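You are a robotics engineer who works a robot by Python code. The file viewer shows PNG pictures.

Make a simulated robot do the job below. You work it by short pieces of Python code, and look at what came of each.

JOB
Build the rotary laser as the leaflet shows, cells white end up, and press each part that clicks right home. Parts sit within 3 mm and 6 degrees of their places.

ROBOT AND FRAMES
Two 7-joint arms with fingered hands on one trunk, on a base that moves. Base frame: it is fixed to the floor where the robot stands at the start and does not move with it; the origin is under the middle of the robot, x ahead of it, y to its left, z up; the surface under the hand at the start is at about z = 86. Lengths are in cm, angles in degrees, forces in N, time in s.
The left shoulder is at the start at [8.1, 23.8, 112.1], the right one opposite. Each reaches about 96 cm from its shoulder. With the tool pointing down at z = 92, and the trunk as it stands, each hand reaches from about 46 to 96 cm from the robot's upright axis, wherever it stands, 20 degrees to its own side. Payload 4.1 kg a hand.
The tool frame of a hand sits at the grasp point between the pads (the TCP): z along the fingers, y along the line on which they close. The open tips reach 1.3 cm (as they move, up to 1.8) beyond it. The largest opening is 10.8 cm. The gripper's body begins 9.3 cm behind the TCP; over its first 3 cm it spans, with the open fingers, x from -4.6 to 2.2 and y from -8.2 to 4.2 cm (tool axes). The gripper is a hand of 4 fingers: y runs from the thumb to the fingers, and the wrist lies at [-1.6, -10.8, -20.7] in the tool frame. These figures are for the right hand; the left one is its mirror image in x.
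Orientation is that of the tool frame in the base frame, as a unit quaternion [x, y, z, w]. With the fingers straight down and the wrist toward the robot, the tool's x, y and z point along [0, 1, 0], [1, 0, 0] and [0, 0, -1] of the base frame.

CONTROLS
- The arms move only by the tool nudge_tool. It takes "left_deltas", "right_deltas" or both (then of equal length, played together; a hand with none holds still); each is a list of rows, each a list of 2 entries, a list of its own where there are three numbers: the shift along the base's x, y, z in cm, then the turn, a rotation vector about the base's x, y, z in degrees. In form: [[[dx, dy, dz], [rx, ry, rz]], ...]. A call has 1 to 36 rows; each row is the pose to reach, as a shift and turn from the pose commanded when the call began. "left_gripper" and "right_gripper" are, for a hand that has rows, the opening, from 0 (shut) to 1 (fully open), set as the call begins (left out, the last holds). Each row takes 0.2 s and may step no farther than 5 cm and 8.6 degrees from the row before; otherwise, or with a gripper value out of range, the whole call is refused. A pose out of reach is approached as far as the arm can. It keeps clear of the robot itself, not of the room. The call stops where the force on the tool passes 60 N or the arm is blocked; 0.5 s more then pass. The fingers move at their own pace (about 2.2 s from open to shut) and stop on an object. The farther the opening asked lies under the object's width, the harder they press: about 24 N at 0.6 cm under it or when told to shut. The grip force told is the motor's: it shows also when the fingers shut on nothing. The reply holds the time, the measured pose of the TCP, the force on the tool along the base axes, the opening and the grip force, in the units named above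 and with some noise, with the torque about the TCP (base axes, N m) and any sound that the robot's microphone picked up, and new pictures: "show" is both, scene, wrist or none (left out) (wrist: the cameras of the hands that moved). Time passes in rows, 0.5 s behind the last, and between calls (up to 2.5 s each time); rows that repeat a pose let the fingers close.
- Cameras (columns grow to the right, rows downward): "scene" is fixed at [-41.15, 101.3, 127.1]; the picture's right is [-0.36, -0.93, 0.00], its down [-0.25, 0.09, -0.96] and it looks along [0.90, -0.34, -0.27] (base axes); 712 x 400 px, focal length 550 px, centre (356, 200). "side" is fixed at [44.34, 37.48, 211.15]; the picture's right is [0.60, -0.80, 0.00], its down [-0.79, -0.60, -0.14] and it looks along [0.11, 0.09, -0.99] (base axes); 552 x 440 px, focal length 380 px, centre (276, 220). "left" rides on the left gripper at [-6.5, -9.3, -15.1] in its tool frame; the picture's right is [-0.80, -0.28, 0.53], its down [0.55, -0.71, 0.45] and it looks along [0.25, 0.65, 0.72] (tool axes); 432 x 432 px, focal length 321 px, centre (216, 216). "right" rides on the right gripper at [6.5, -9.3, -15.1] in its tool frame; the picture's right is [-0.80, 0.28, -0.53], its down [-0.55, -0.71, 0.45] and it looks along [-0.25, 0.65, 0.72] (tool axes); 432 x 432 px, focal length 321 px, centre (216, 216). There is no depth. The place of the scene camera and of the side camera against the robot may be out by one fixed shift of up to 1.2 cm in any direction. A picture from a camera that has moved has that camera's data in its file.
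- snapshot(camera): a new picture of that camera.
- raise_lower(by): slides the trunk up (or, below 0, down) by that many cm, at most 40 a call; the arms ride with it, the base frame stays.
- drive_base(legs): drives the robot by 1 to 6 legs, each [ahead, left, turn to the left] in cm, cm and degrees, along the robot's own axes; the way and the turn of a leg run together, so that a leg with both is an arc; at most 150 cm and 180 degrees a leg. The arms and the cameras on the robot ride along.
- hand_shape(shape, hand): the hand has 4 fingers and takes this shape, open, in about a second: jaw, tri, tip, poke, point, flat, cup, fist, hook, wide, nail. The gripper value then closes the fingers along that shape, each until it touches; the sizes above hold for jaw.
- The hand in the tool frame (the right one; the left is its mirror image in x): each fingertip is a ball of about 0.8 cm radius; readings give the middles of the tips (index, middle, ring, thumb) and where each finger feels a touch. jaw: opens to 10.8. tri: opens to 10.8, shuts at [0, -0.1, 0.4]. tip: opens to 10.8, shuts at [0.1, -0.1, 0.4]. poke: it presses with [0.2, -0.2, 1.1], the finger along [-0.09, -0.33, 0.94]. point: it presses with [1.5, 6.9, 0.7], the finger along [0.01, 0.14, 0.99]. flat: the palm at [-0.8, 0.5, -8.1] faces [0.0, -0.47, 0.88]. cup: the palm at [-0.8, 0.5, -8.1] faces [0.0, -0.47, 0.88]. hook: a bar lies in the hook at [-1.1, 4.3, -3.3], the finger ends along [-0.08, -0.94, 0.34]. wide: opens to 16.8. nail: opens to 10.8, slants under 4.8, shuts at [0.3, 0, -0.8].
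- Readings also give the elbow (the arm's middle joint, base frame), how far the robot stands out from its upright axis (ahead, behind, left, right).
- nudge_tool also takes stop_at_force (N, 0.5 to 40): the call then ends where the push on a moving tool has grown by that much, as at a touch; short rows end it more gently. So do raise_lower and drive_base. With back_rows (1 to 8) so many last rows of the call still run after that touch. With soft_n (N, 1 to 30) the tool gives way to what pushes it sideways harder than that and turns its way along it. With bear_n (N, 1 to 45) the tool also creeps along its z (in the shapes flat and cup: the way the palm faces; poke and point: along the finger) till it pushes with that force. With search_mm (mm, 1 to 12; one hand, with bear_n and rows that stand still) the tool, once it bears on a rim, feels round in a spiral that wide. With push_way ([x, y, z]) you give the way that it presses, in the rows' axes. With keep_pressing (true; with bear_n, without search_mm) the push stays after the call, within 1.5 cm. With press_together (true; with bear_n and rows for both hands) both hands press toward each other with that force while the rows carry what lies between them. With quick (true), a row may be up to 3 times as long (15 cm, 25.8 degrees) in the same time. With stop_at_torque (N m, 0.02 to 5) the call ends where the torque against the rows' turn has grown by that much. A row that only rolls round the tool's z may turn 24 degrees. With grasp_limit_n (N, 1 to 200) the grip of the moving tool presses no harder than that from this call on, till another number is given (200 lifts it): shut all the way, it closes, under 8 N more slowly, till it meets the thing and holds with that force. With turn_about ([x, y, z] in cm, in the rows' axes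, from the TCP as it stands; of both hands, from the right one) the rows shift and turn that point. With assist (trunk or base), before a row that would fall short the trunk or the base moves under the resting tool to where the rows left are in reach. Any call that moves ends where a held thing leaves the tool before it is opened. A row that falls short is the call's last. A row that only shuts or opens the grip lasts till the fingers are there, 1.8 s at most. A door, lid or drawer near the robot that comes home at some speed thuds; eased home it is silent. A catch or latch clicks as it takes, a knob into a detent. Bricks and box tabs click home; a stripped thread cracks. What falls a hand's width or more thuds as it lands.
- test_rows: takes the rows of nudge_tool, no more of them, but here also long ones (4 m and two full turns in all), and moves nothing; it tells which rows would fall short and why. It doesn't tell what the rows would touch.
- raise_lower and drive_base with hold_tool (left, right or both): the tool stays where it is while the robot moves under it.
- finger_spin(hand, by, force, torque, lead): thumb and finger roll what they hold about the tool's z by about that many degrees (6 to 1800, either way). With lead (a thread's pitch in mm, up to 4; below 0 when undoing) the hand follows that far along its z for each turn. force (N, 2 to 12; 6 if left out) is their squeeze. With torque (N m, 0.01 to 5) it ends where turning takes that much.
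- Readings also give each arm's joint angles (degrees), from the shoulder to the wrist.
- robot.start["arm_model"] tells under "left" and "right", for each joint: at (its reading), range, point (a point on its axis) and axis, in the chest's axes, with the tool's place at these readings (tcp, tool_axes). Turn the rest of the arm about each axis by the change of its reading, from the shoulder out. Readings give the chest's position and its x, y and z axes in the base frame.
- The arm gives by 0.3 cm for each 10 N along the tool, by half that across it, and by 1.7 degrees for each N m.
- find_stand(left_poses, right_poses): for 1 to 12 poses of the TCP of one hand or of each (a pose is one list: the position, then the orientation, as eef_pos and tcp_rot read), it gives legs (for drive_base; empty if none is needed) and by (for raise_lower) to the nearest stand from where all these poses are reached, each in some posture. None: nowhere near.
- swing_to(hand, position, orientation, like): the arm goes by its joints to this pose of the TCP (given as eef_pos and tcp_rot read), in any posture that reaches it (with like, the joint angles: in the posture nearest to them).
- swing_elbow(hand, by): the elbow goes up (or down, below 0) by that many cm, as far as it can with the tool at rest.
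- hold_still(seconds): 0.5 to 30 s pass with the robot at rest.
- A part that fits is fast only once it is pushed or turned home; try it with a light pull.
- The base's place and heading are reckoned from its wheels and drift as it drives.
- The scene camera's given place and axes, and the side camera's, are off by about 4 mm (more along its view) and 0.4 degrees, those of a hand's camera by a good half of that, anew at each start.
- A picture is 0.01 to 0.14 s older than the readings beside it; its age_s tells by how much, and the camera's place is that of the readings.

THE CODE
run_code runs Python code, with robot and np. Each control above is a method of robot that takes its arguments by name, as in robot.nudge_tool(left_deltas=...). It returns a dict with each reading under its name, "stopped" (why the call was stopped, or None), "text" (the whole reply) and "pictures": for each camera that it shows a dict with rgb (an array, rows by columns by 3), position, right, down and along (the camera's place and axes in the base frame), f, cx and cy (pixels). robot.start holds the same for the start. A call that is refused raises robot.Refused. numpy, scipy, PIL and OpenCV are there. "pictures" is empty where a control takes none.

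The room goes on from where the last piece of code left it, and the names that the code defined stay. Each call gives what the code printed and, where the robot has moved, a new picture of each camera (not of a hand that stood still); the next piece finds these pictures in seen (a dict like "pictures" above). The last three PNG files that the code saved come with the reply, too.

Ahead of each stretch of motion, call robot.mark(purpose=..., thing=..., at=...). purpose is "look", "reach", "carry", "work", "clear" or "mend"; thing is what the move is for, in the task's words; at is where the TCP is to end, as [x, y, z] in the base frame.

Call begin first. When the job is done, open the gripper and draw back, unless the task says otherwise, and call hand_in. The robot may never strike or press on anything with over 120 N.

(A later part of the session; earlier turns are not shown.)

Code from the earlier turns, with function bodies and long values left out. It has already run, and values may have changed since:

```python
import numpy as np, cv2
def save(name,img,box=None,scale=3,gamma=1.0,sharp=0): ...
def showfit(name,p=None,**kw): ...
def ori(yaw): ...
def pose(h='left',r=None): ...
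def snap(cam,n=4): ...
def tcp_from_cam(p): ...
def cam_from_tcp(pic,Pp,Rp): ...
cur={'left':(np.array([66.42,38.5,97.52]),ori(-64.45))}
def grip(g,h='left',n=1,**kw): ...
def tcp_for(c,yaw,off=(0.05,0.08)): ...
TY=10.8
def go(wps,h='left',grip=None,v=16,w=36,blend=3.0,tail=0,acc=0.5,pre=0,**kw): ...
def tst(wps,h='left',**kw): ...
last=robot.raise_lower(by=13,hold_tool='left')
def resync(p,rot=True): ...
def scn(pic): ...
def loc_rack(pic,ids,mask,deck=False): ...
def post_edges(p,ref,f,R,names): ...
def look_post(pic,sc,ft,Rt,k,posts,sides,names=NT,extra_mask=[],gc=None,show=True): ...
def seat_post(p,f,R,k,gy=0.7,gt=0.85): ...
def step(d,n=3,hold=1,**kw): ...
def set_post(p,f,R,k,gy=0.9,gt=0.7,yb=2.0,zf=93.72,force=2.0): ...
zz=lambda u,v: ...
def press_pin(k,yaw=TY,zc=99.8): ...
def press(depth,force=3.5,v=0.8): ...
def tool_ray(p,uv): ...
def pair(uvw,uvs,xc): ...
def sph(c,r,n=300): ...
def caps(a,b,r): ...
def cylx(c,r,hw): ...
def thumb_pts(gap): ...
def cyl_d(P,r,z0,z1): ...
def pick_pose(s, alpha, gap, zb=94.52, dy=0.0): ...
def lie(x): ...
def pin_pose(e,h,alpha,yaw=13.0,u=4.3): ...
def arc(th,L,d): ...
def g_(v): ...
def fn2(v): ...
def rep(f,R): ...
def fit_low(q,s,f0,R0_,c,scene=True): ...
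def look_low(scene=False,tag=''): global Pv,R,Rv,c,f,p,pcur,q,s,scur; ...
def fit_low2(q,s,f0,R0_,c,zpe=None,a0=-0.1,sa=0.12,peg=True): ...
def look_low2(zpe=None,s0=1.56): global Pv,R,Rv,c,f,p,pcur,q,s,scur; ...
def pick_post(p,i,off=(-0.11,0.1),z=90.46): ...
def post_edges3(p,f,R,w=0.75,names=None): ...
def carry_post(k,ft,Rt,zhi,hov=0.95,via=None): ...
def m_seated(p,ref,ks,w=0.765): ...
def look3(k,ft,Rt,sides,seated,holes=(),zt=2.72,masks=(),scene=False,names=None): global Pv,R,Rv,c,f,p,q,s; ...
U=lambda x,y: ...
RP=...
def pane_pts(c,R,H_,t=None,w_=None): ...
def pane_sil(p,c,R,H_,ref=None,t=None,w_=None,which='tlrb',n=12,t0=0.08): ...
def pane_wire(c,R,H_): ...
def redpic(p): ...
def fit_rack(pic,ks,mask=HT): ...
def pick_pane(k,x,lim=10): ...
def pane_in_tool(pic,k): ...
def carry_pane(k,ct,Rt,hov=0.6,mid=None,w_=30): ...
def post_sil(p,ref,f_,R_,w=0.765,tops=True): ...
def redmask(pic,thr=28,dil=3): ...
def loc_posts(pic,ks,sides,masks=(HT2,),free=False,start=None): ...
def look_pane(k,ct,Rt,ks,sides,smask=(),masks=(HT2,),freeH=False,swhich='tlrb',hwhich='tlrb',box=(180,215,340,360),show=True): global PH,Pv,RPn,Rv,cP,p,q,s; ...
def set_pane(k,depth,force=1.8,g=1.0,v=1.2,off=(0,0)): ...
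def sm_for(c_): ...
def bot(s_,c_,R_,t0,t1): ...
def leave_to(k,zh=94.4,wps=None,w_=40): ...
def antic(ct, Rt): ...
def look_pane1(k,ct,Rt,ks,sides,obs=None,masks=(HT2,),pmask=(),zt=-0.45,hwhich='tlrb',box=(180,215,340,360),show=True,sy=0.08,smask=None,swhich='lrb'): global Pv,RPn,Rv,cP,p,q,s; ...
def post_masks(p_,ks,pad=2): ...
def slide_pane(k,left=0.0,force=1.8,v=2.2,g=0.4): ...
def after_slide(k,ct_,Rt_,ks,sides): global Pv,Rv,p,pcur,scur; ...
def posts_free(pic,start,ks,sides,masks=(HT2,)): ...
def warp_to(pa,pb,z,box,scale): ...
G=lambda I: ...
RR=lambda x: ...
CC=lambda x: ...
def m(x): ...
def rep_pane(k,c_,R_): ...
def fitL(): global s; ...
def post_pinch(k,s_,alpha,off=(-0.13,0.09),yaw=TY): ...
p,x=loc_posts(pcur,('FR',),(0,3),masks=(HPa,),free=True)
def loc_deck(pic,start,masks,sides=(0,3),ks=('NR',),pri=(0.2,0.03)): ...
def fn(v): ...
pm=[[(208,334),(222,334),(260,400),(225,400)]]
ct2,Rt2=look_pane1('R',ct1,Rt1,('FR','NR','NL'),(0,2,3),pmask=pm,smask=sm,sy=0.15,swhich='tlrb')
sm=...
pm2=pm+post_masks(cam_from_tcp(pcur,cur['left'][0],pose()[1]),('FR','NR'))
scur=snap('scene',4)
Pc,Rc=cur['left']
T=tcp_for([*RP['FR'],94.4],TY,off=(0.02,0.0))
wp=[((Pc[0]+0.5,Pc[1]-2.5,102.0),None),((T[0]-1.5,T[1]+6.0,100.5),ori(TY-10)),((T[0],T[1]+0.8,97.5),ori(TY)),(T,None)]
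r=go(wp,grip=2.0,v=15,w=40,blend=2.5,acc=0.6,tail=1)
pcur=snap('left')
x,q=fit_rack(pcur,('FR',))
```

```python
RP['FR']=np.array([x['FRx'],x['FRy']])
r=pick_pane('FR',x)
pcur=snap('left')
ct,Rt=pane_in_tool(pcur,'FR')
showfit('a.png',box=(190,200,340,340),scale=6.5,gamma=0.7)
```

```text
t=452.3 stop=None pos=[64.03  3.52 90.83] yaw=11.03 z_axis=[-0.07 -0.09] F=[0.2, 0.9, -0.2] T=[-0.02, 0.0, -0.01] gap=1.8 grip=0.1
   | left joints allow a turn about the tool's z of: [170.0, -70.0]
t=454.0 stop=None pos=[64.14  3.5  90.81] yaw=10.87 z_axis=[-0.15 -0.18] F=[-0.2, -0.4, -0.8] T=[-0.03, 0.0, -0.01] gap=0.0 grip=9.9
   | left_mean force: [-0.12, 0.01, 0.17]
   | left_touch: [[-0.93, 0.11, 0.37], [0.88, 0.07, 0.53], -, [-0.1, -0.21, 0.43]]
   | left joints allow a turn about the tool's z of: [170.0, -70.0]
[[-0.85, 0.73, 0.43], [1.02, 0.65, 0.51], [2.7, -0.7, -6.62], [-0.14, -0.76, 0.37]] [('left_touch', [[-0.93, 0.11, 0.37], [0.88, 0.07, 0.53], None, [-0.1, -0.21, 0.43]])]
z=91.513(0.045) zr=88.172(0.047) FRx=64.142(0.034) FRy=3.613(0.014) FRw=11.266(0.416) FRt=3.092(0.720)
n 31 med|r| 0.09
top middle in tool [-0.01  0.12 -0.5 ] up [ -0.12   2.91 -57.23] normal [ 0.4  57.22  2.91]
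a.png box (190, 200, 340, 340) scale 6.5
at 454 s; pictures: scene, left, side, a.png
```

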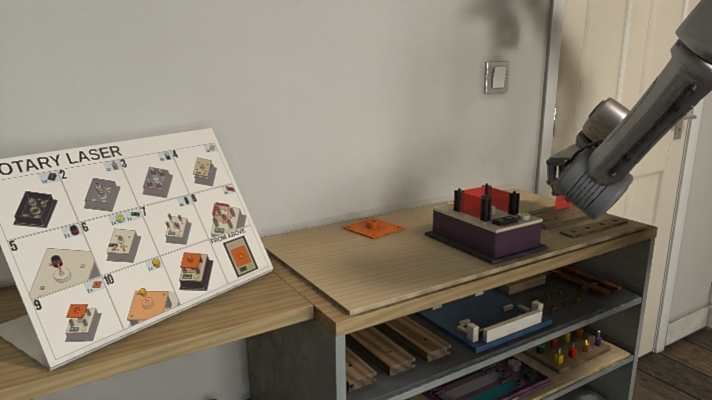

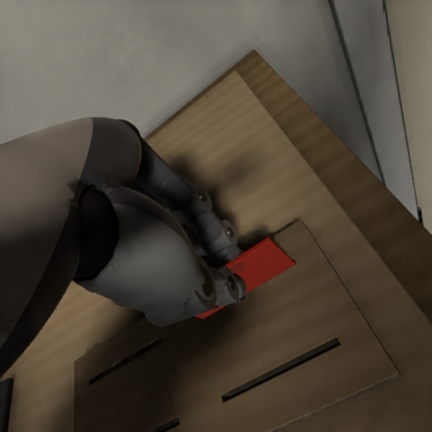

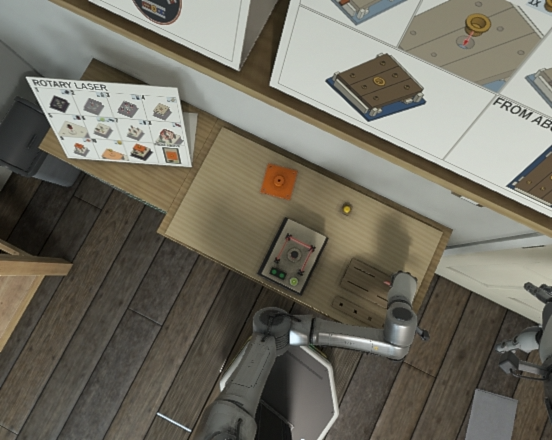

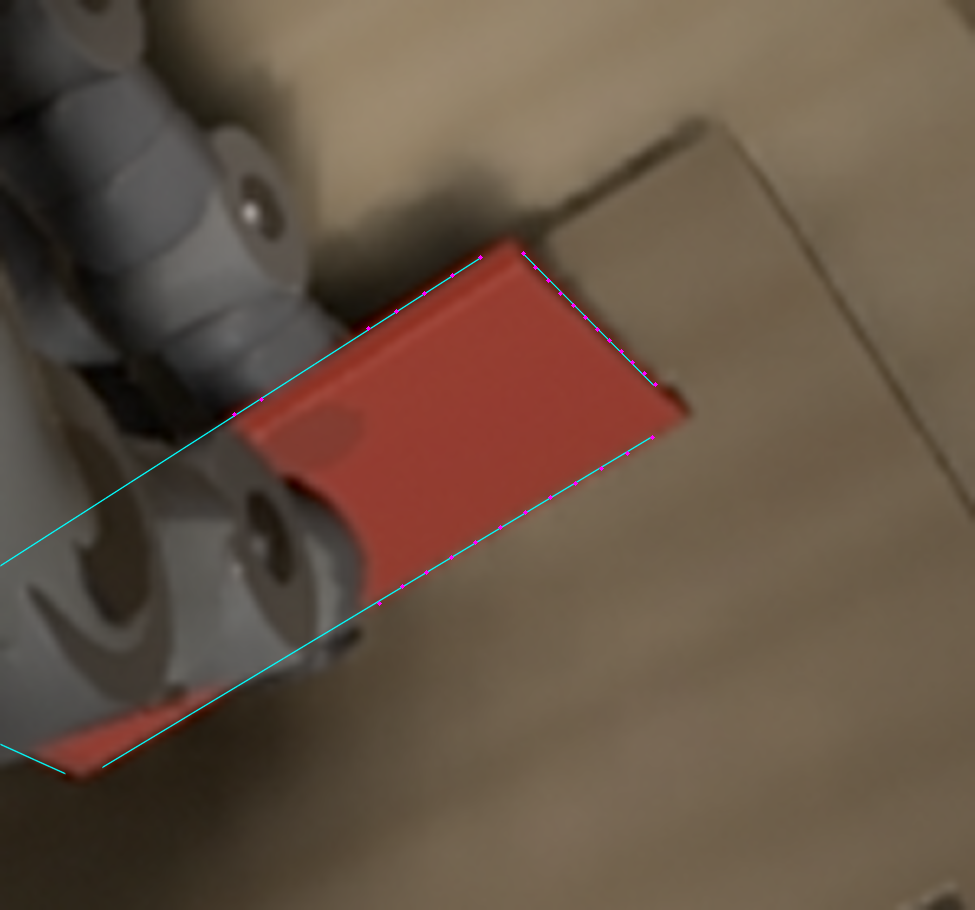

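```python
ca,Ra=antic(ct-[0,0.08,-0.04],Rt)
r=carry_pane('N',ca,Ra,hov=0.6)
print(r.get('heard'),r.get('left_touch'))
pcur=snap('left',6);scur=snap('scene',6)
save('a1.png',pcur['rgb'],(160,200,360,400),5,0.7)
save('a2.png',scur['rgb'],(450,140,550,240),9,0.7)
```

```text
13 every row is in reach
t=455.5 stop=None pos=[64.24  3.4  92.48] yaw=11.03 z_axis=[-0.15 -0.18] F=[0.0, 0.3, 0.0] T=[0.02, 0.0, 0.04] gap=0.0 grip=9.7
   | left_touch: [[-1.09, 0.15, 0.38], [0.91, 0.11, 0.41], -, [-0.14, -0.18, 0.4]]
   | left joints allow a turn about the tool's z of: [180.0, -60.0]
t=460.5 stop=None pos=[ 48.7   34.09 102.46] yaw=10.92 z_axis=[4.94 0.23] F=[-1.0, 0.3, -1.4] T=[0.0, 0.0, 0.03] gap=0.0 grip=10.2
   | left_touch: [[-1.04, 0.22, 0.47], [0.74, 0.12, 0.42], -, [-0.07, -0.2, 0.34]]
   | left joints allow a turn about the tool's z of: [260.0, -30.0]
None [[-1.04, 0.22, 0.47], [0.74, 0.12, 0.42], None, [-0.07, -0.2, 0.34]]
at 461 s; pictures: scene, left, side, a1.png, a2.png
```

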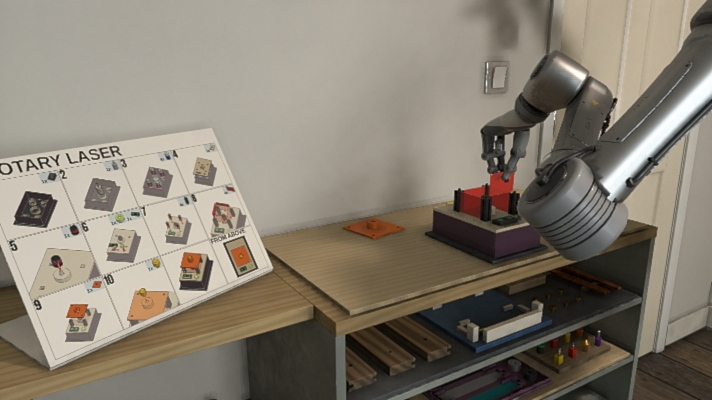

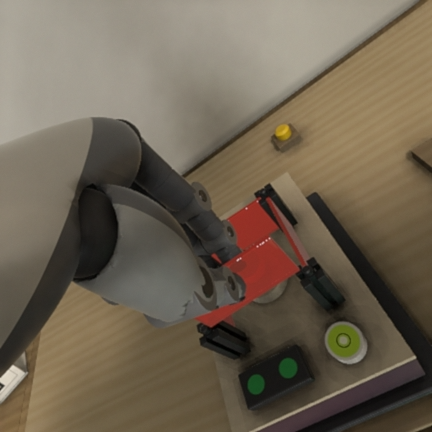

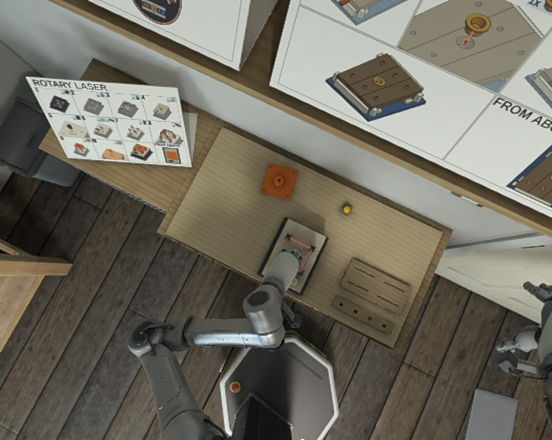

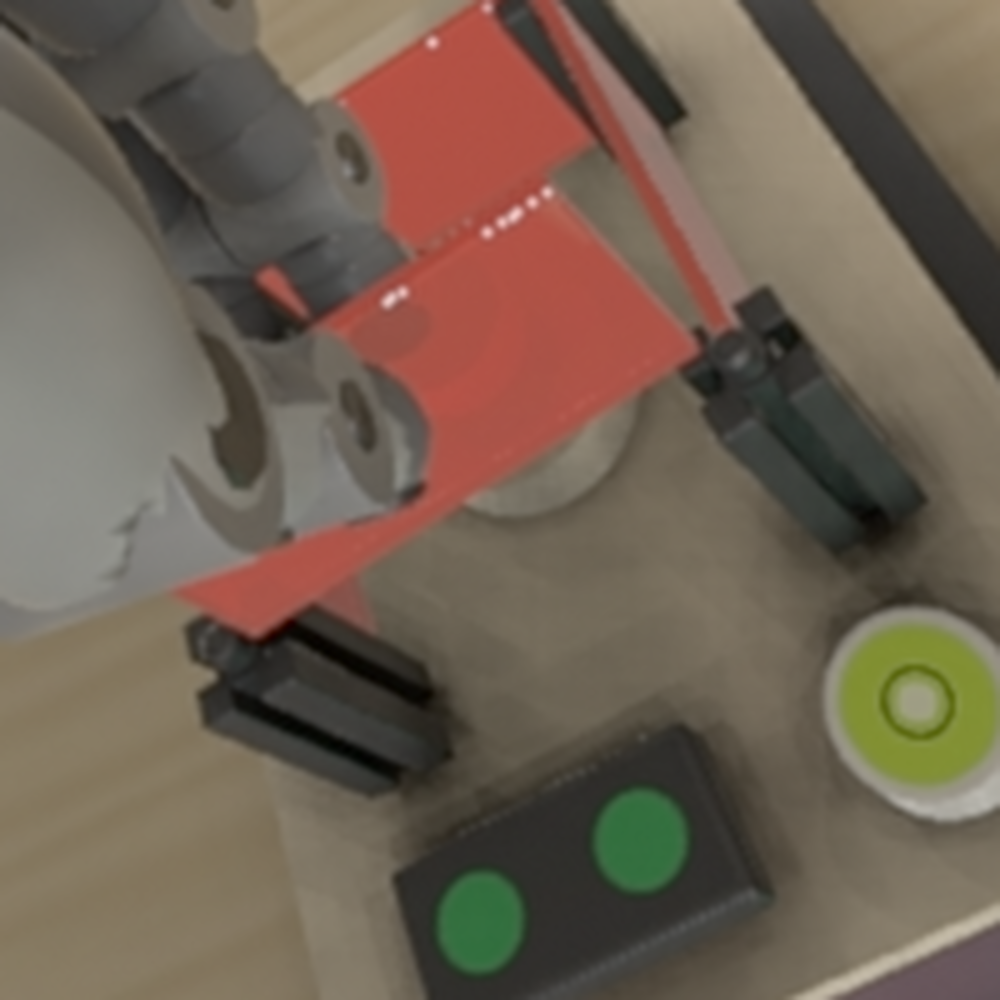

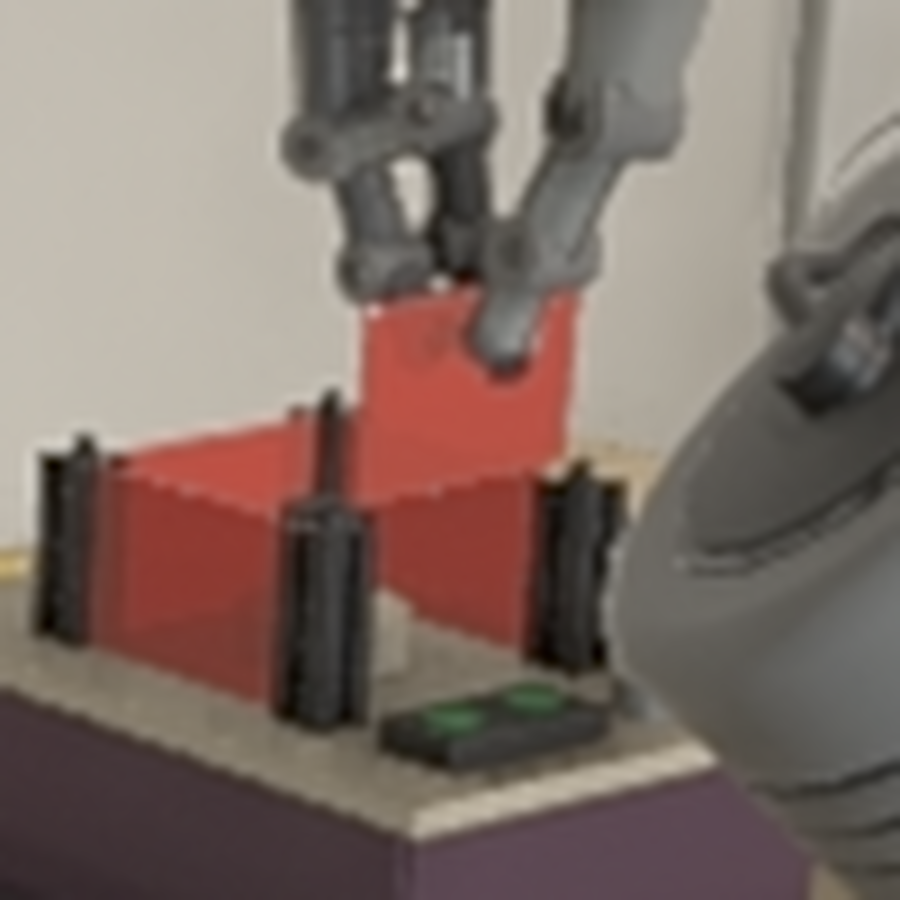

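```python
print(last['left_elbow'])
sm=[[(500,165),(514,165),(511,183),(500,183)],[(481,184.5),(493,184.5),(493,200),(481,200)]]
pm=[[(220,312),(234,312),(238,328),(220,324)],[(215,246),(268,225),(269,240),(224,268)]]
obs=[((1,-1,0),(270.4,237.6)),((-1,-1,1),(300.0,270.0)),((-1,1,1),(211.6,328.0))]
HT3=[(0,140),(95,115),(135,122),(146,138),(186,172),(200,178),(212,192),(222,215),(238,225),(246,252),(222,266),(240,272),(249,285),(247,302),(200,316),(158,330),(135,318),(70,292),(0,375)]
ct1,Rt1=look_pane1('N',ca,Ra,('FR','NR','NL'),(1,2,3),obs=obs,masks=(HT3,),pmask=pm,smask=sm,sy=0.15,swhich='lr',zt=-0.48,hwhich='lrb')
```

```text
[10.43, 51.07, 107.63]
Kx=-0.083(0.048) Ky=-0.168(0.041) Kz=-0.162(0.034) Ka=0.199(0.100) Kb=-0.105(0.123) Kc=-0.198(0.043)
n 139 med|r| 0.1
vision TCP [ 48.43  34.14 102.47] yaw=10.71 zax=[5.05 0.41] | cur [ 48.46  34.29 102.59] yaw=10.92 zax=[4.94 0.23]
c.png box (150, 130, 432, 432) scale 3.4
[-0.2 -0.3 -0.3  0.4  0.2 -0.3]
x=48.499(0.045) y=34.103(0.020) z=102.952(0.041) ra=-0.651(0.368) rb=2.092(0.722) rc=-0.322(0.205) su=-0.030(0.025) sv=-0.017(0.030) sb=0.089(0.029)
n 62 med|r| 0.08
bottom + [-0.11 -0.12  0.56]
bottom - [ 0.31 -0.11  0.45]
top mid [-0.04 -0.19  4.9 ]
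rot in slot frame (pitch,swing,yaw) [ 0.9  -1.81  3.44] top in tool [-0.05  0.11 -0.47] up in tool [-1.49  3.26]
a.png box (180, 215, 340, 360) scale 6.25
b.png box (np.int64(473), np.int64(162), np.int64(533), np.int64(212)) scale 16
at 461 s; pictures: c.png, a.png, b.png
```

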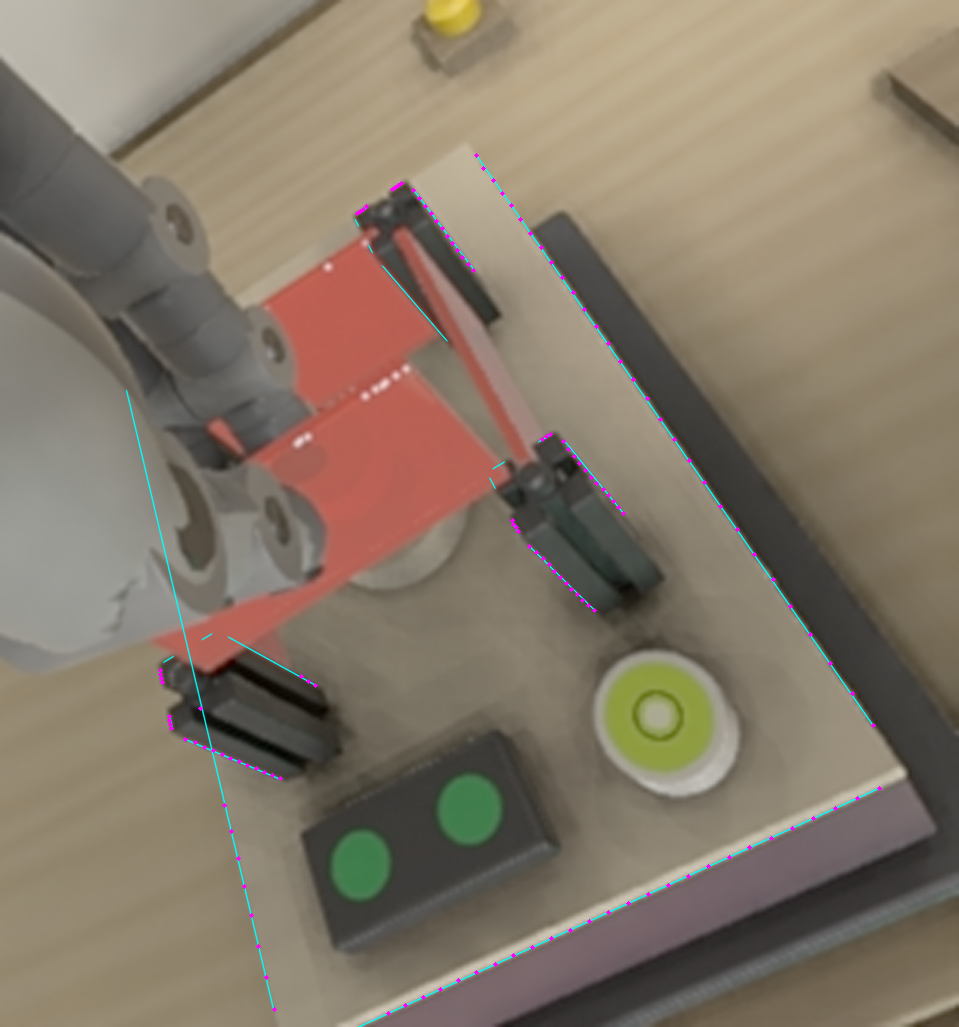

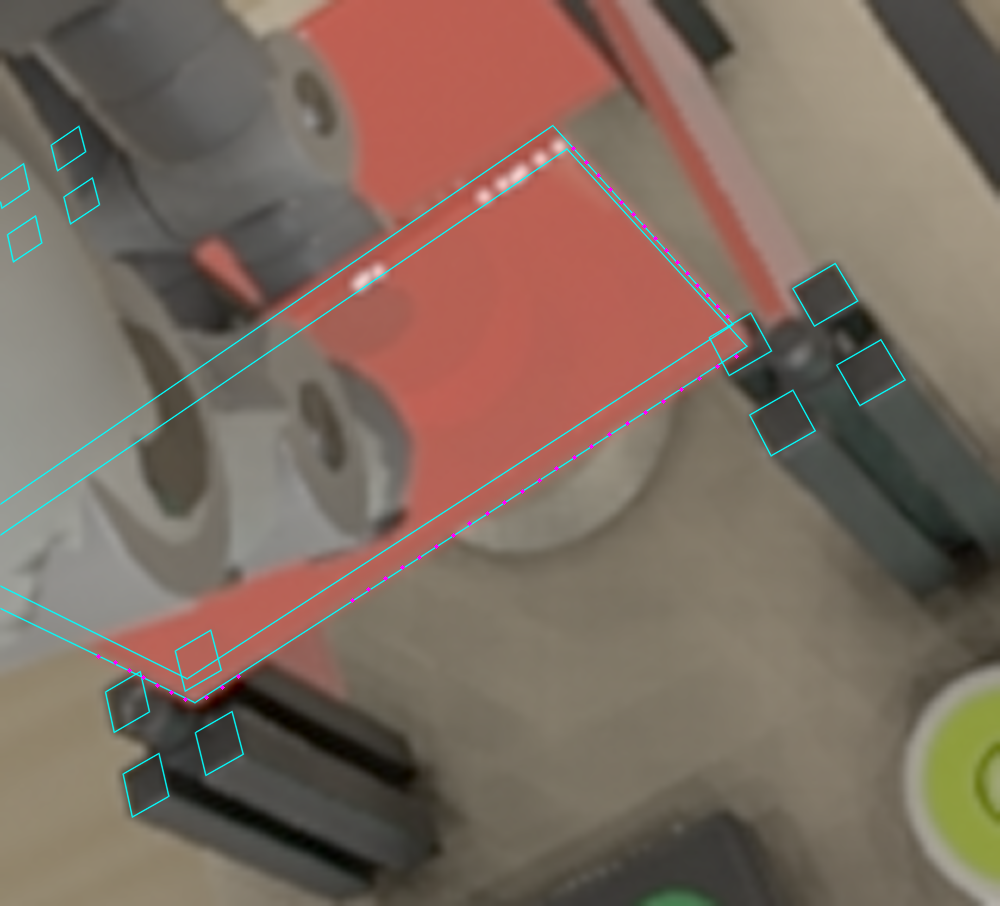

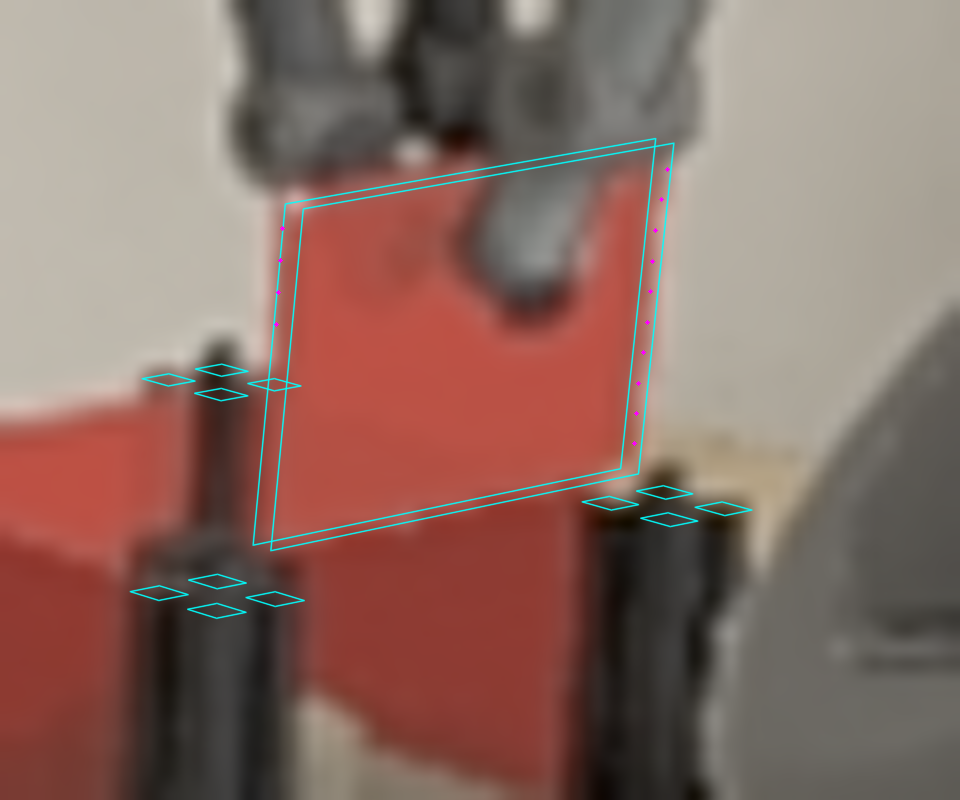

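```python
robot.mark(purpose="carry",thing="red pane",at=[48.5,34.3,101.0])
r=set_pane('N',-0.27,force=2.0,off=(-0.0,0),g=0.9)
pcur=snap('left',6);scur=snap('scene',6)
sm=[[(500,165),(514,165),(511,183),(500,183)],[(481,184.5),(493,184.5),(493,200),(481,200)]]
ct2,Rt2=look_pane1('N',ct1,Rt1,('FR','NR','NL'),(1,2,3),masks=(HT3,),pmask=pm,smask=sm,sy=0.15,swhich='lr',zt=-0.48,hwhich='lrb')
save('c.png',pcur['rgb'],(180,215,340,360),6.25,0.6)
```

```text
t=461.8 stop=None pos=[ 48.6   34.34 102.22] yaw=7.85 z_axis=[ 3.67 -1.37] F=[-0.5, -1.2, 0.6] T=[0.02, 0.02, 0.01] gap=0.0 grip=10.2
   | left_touch: [[-0.99, 0.22, 0.39], [0.8, 0.06, 0.34], -, [-0.14, -0.26, 0.39]]
   | left joints allow a turn about the tool's z of: [260.0, -40.0]
went down 0.24 None
Kx=-0.098(0.050) Ky=-0.090(0.039) Kz=0.055(0.035) Ka=0.254(0.096) Kb=-0.128(0.128) Kc=-0.072(0.041)
n 144 med|r| 0.11
vision TCP [ 48.35  34.28 102.35] yaw=7.76 zax=[ 3.79 -1.13] | cur [ 48.41  34.31 102.24] yaw=7.85 zax=[ 3.67 -1.37]
c.png box (150, 130, 432, 432) scale 3.4
x=48.457(0.048) y=34.264(0.018) z=102.839(0.041) ra=-0.254(0.350) rb=0.261(0.751) rc=-0.114(0.203) su=-0.023(0.025) sv=-0.016(0.030) sb=0.094(0.028)
n 62 med|r| 0.09
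bottom + [-0.06 -0.05  0.37]
bottom - [-0.02 -0.05  0.41]
top mid [-0.05 -0.02  4.79]
rot in slot frame (pitch,swing,yaw) [-0.35 -0.04  0.3 ] top in tool [-0.04  0.14 -0.48] up in tool [-1.28  3.55]
a.png box (180, 215, 340, 360) scale 6.25
b.png box (np.int64(472), np.int64(163), np.int64(532), np.int64(213)) scale 16
at 462 s; pictures: scene, left, side, a.png, b.png, c.png
```

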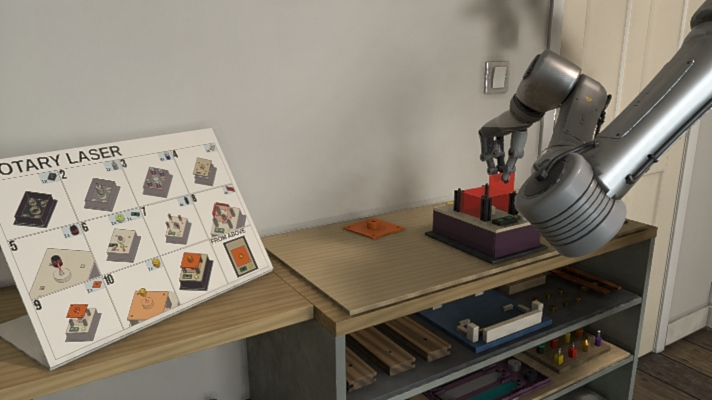

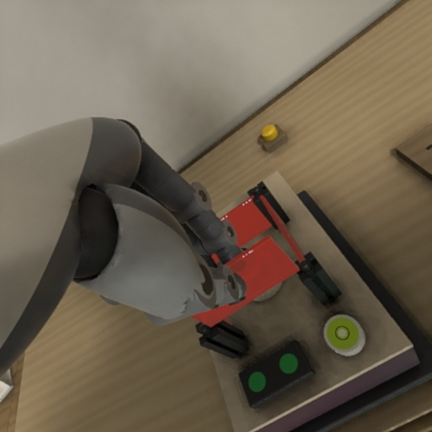

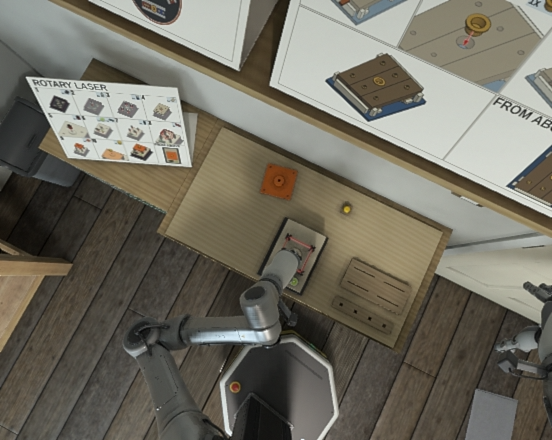

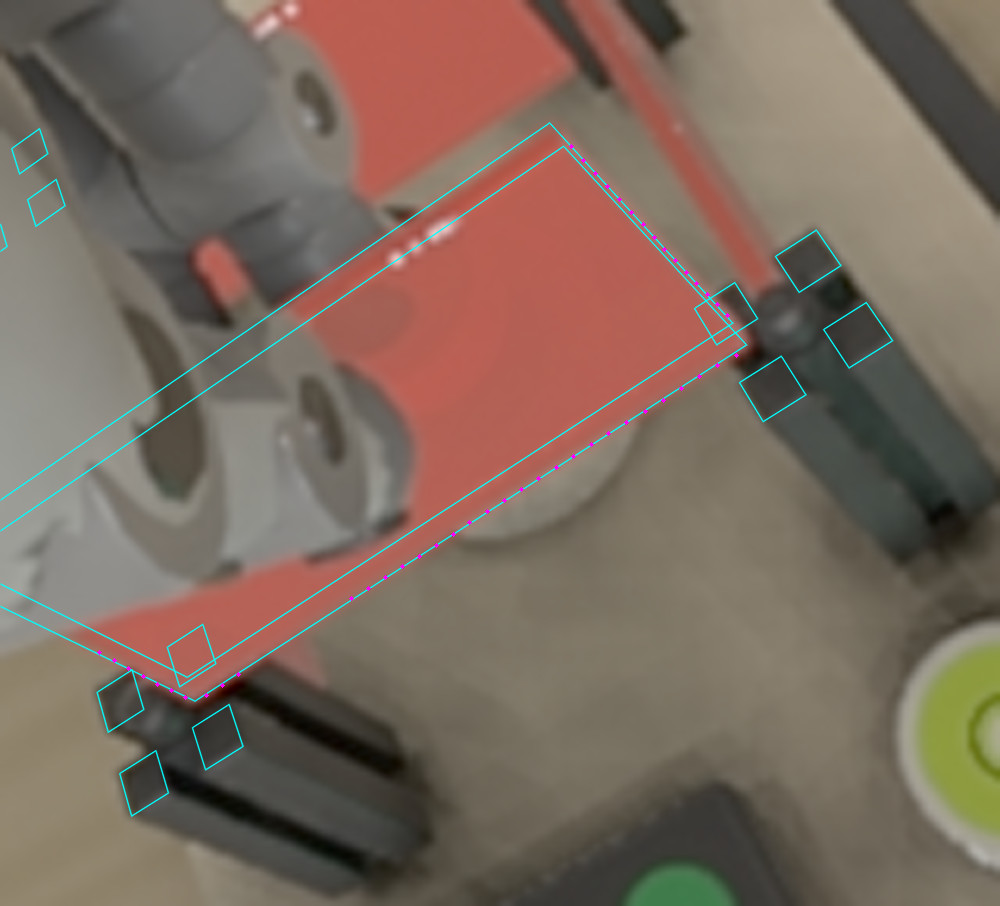

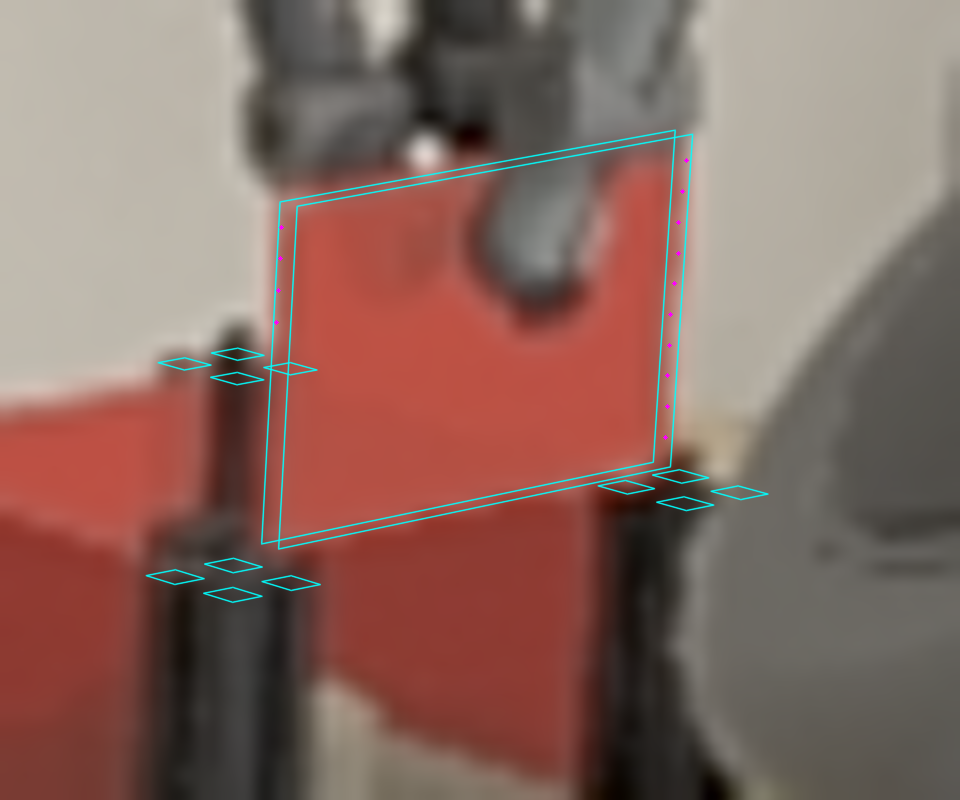

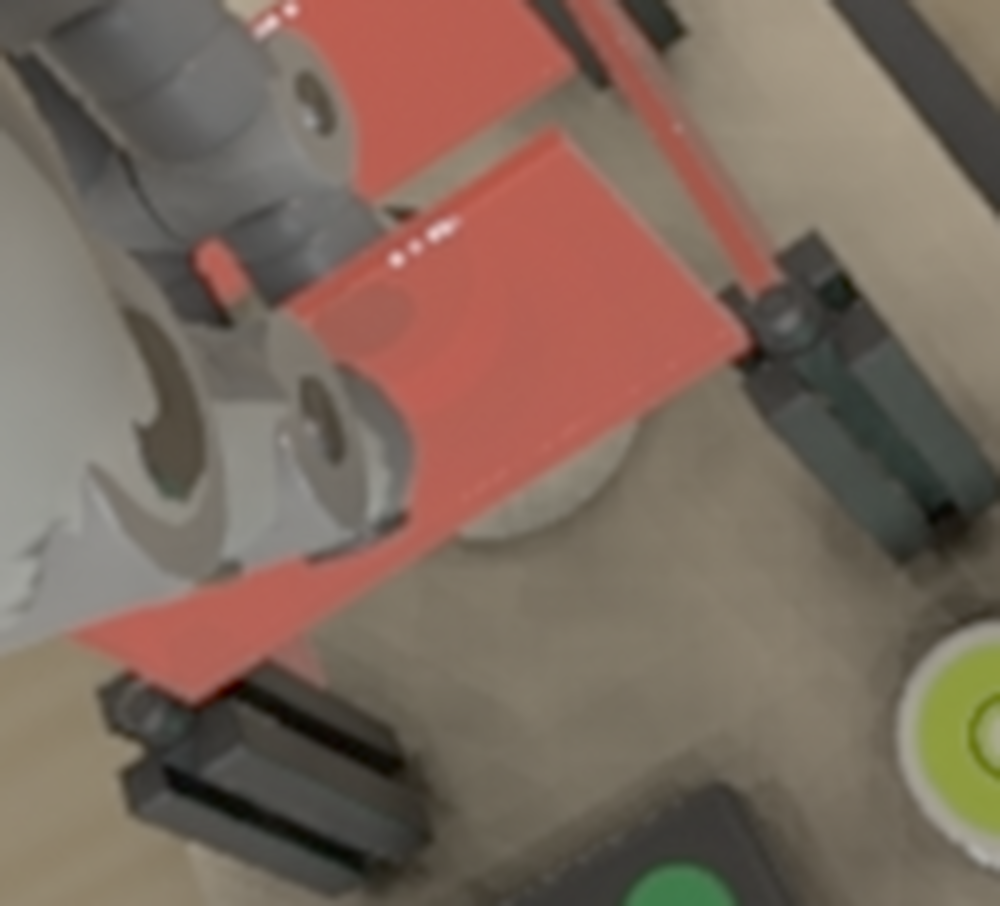

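```python
pm=[[(220,312),(234,312),(238,328),(220,324)]]
ct2,Rt2=look_pane1('N',ct2,Rt2,('FR','NR','NL'),(1,2,3),masks=(HT3,),pmask=pm,smask=sm,sy=0.15,swhich='lrb',zt=-0.48,hwhich='tlrb',show=False)
ct2,Rt2=look_pane1('N',ct2,Rt2,('FR','NR','NL'),(1,2,3),masks=(HT3,),pmask=pm,smask=sm,sy=0.15,swhich='lr',zt=-0.48,hwhich='tlrb',show=False)
```

```text
Kx=-0.098(0.050) Ky=-0.090(0.039) Kz=0.055(0.035) Ka=0.254(0.096) Kb=-0.128(0.128) Kc=-0.072(0.041)
n 144 med|r| 0.11
vision TCP [ 48.35  34.28 102.35] yaw=7.76 zax=[ 3.79 -1.13] | cur [ 48.41  34.31 102.24] yaw=7.85 zax=[ 3.67 -1.37]
x=48.451(0.022) y=34.260(0.011) z=102.811(0.026) ra=0.173(0.221) rb=-0.272(0.219) rc=0.046(0.188) su=-0.022(0.021) sv=-0.001(0.023) sb=0.089(0.027)
n 87 med|r| 0.1
bottom + [-0.05 -0.04  0.35]
bottom - [-0.01 -0.04  0.38]
top mid [-0.05 -0.02  4.76]
rot in slot frame (pitch,swing,yaw) [-0.23 -0.34  0.35] top in tool [-0.04  0.13 -0.46] up in tool [-1.41  3.26]
Kx=-0.098(0.050) Ky=-0.090(0.039) Kz=0.055(0.035) Ka=0.254(0.096) Kb=-0.128(0.128) Kc=-0.072(0.041)
n 144 med|r| 0.11
vision TCP [ 48.35  34.28 102.35] yaw=7.76 zax=[ 3.79 -1.13] | cur [ 48.41  34.31 102.24] yaw=7.85 zax=[ 3.67 -1.37]
x=48.441(0.025) y=34.256(0.012) z=102.828(0.032) ra=-0.009(0.228) rb=-0.031(0.224) rc=-0.040(0.199) su=-0.028(0.022) sv=-0.016(0.030) sb=0.092(0.027)
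n 70 med|r| 0.1
bottom + [-0.05 -0.04  0.36]
bottom - [-0.02 -0.04  0.39]
top mid [-0.06 -0.03  4.78]
rot in slot frame (pitch,swing,yaw) [-0.25 -0.37  0.31] top in tool [-0.05  0.12 -0.47] up in tool [-1.4   3.23]
at 462 s; pictures: none, as the robot has not moved
```

```python
r=set_pane('N',1.0,force=2.0,off=(-0.01,0),v=1.0,g=0.4)
print(r['stopped'],r.get('heard'))
pcur=snap('left',6);scur=snap('scene',6)
sm=[[(500,165),(514,165),(511,187),(500,187)],[(481,184.5),(493,184.5),(493,205),(481,205)],[(508,190),(520,190),(520,200),(508,200)]]
pm2=pm+post_masks(cam_from_tcp(pcur,cur['left'][0],pose()[1]),('NL','NR'))
ct3,Rt3=look_pane1('N',ct2,Rt2,('FR','NR','NL'),(1,2,3),masks=(HT3,),pmask=pm2,smask=sm,sy=0.15,swhich='lr',zt=-0.47,hwhich='tlrb')
save('c.png',pcur['rgb'],(180,215,340,360),6.25,0.6)
```

```text
t=463.3 stop=stopped in row 5 (left hand): the force on the tool changed by as much as was asked; the commanded pose now lies on the row's line, as far along as the tool got pos=[ 48.62  34.4  101.88] yaw=7.34 z_axis=[ 3.08 -1.18] F=[0.7, 0.7, 0.3] T=[0.0, -0.02, 0.02] gap=0.0 grip=9.9
   | left_touch: [[-1.06, 0.14, 0.37], [0.79, 0.07, 0.3], -, [-0.02, -0.18, 0.41]]
   | left joints allow a turn about the tool's z of: [260.0, -40.0]
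   | heard: pop
   | stopped in row 5 (left hand): the force on the tool changed by as much as was asked; the commanded pose now lies on the row's line, as far along as the tool got
went down 0.34 pop
stopped in row 5 (left hand): the force on the tool changed by as much as was asked; the commanded pose now lies on the row's line, as far along as the tool got pop
Kx=0.012(0.051) Ky=-0.058(0.040) Kz=-0.187(0.035) Ka=0.168(0.100) Kb=-0.211(0.131) Kc=-0.057(0.041)
n 141 med|r| 0.11
vision TCP [ 48.45  34.3  101.88] yaw=7.28 zax=[ 3.29 -1.02] | cur [ 48.38  34.32 102.01] yaw=7.34 zax=[ 3.08 -1.18]
c.png box (150, 130, 432, 432) scale 3.4
x=48.575(0.031) y=34.296(0.015) z=102.348(0.038) ra=-0.782(0.440) rb=0.482(0.261) rc=-0.425(0.356) su=-0.025(0.024) sv=-0.015(0.030) sb=0.090(0.031)
n 50 med|r| 0.06
bottom + [ 0.06 -0.07 -0.14]
bottom - [-0.01 -0.07 -0.06]
top mid [ 0.07 -0.01  4.3 ]
rot in slot frame (pitch,swing,yaw) [-0.7   0.71 -0.59] top in tool [-0.03  0.15 -0.46] up in tool [-0.69  3.81]
a.png box (180, 215, 340, 360) scale 6.25
b.png box (np.int64(471), np.int64(165), np.int64(531), np.int64(215)) scale 16
at 463 s; pictures: scene, left, side, a.png, b.png, c.png
```

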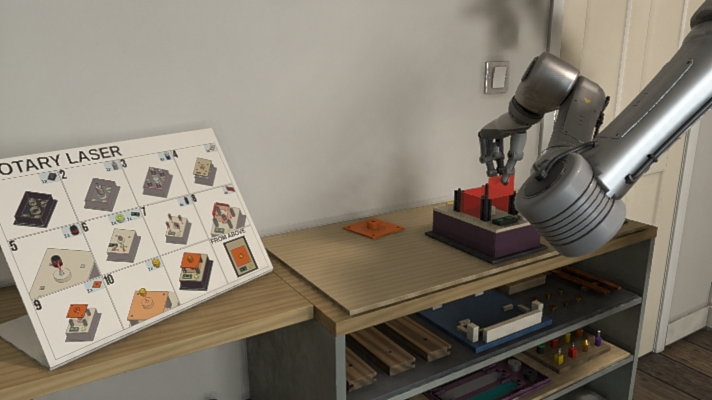

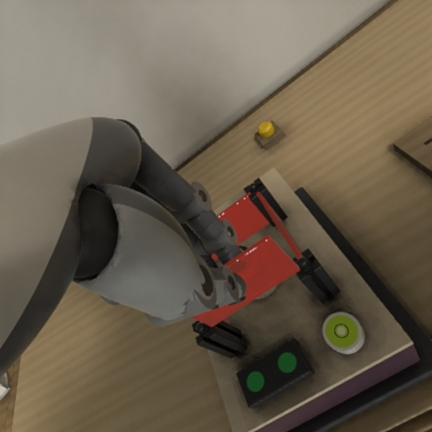

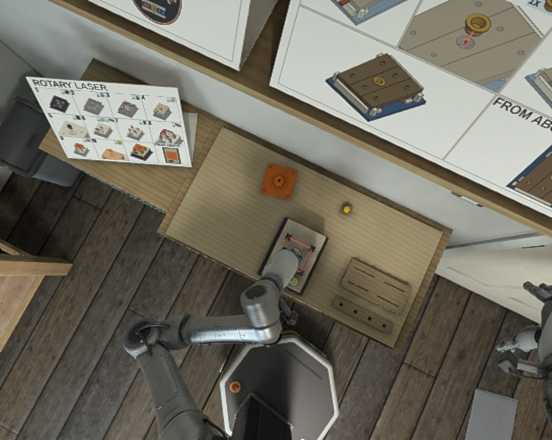

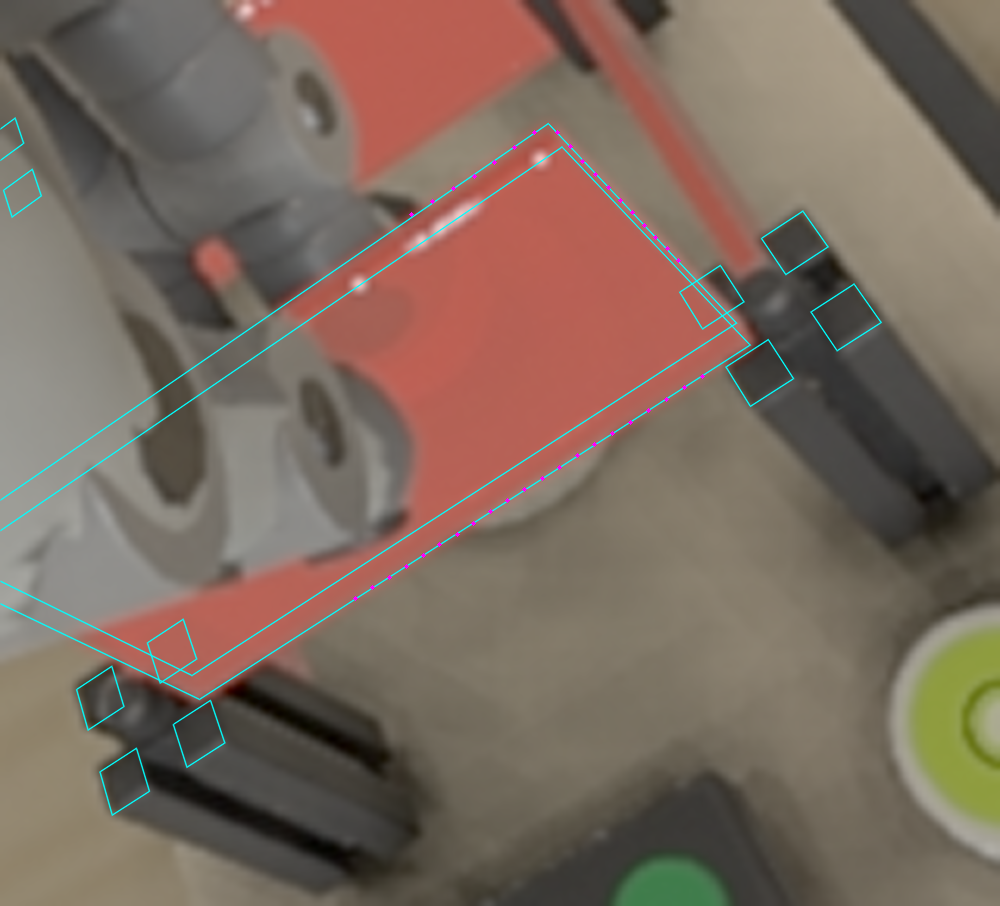

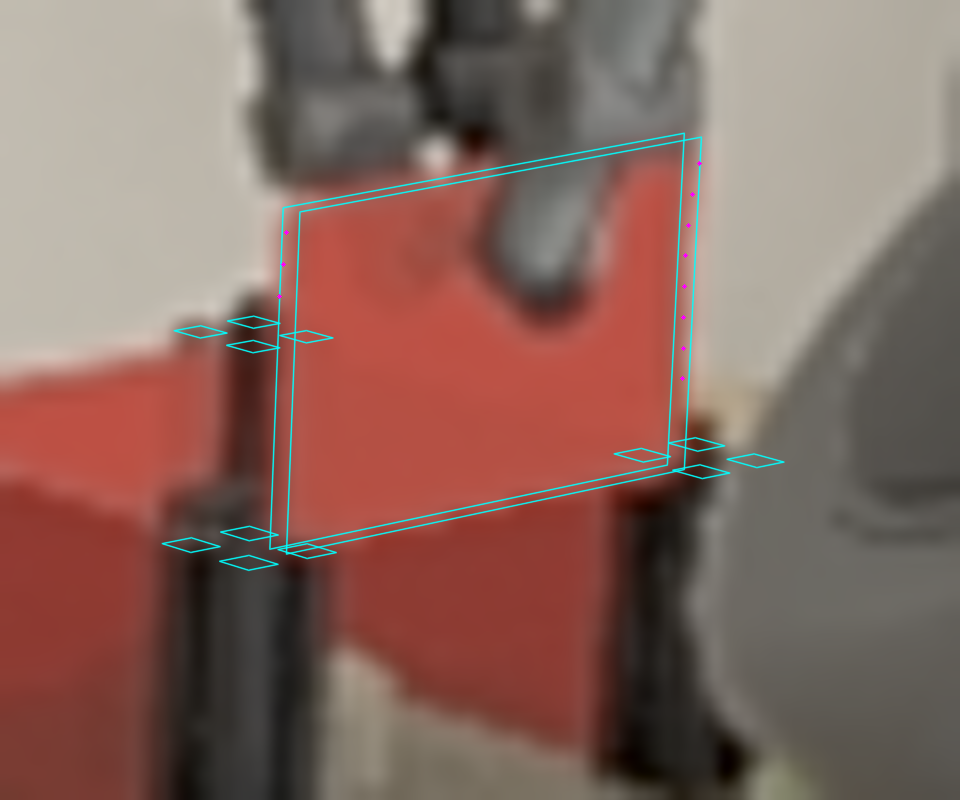

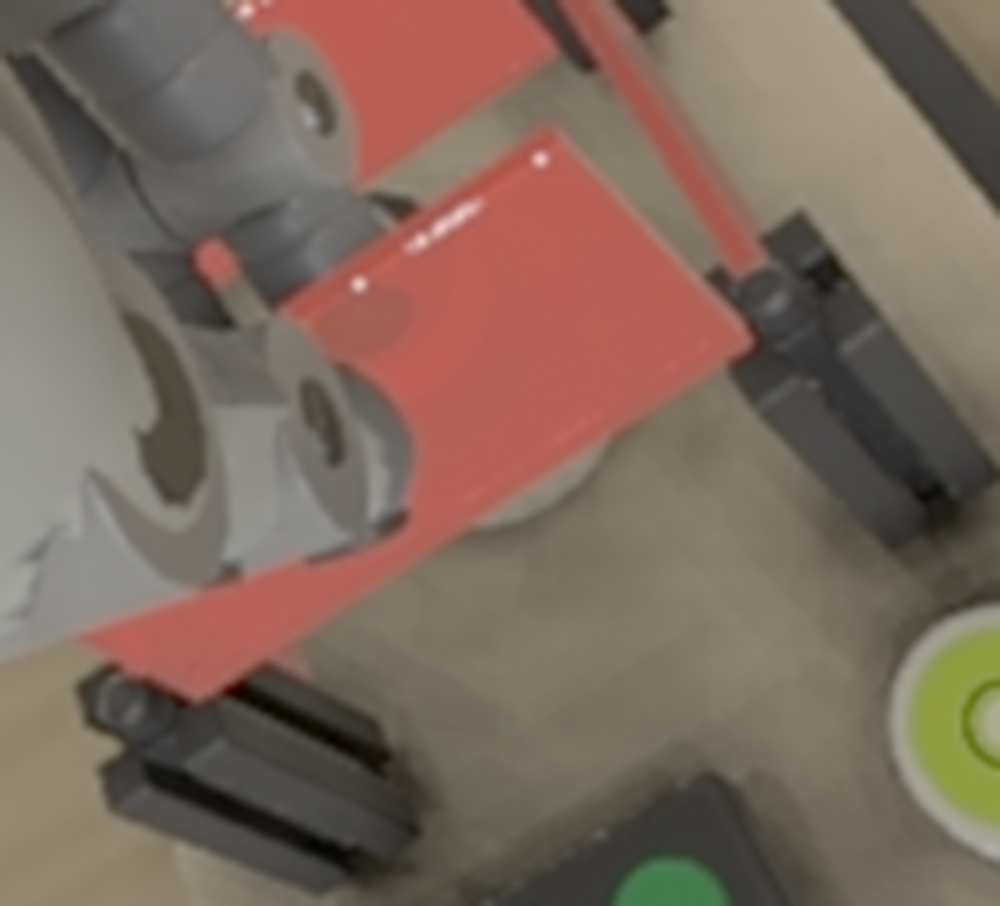

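```python
pA=snap('left',12);sA=snap('scene',8)
xx=posts_free(pA,tcp_from_cam(p),('FR','NR','NL'),(1,2,3),masks=(HT3,))
showfit('a.png',box=(180,170,400,400),scale=4.5,gamma=0.6)
save('b.png',pA['rgb'],(280,235,350,310),14,0.5)
save('c.png',pA['rgb'],(185,300,260,365),14,0.5)
```

```text
Kx=0.002(0.080) Ky=0.028(0.081) Kz=0.009(0.050) Ka=-0.055(0.190) Kb=0.004(0.201) Kc=-0.005(0.054) FRu=0.002(0.052) FRv=0.020(0.026) FRw=0.240(1.577) FRa=0.161(0.489) FRb=0.082(0.912) NRu=-0.001(0.052) NRv=0.020(0.015) NRw=0.401(0.527) NRa=0.141(0.322) NRb=0.255(0.766) NLu=0.008(0.038) NLv=0.008(0.035) NLw=-0.510(1.124) NLa=-0.093(0.545) NLb=0.520(0.640)
n 141 med|r| 0.05
a.png box (180, 170, 400, 400) scale 4.5
at 463 s; pictures: a.png, b.png, c.png
```

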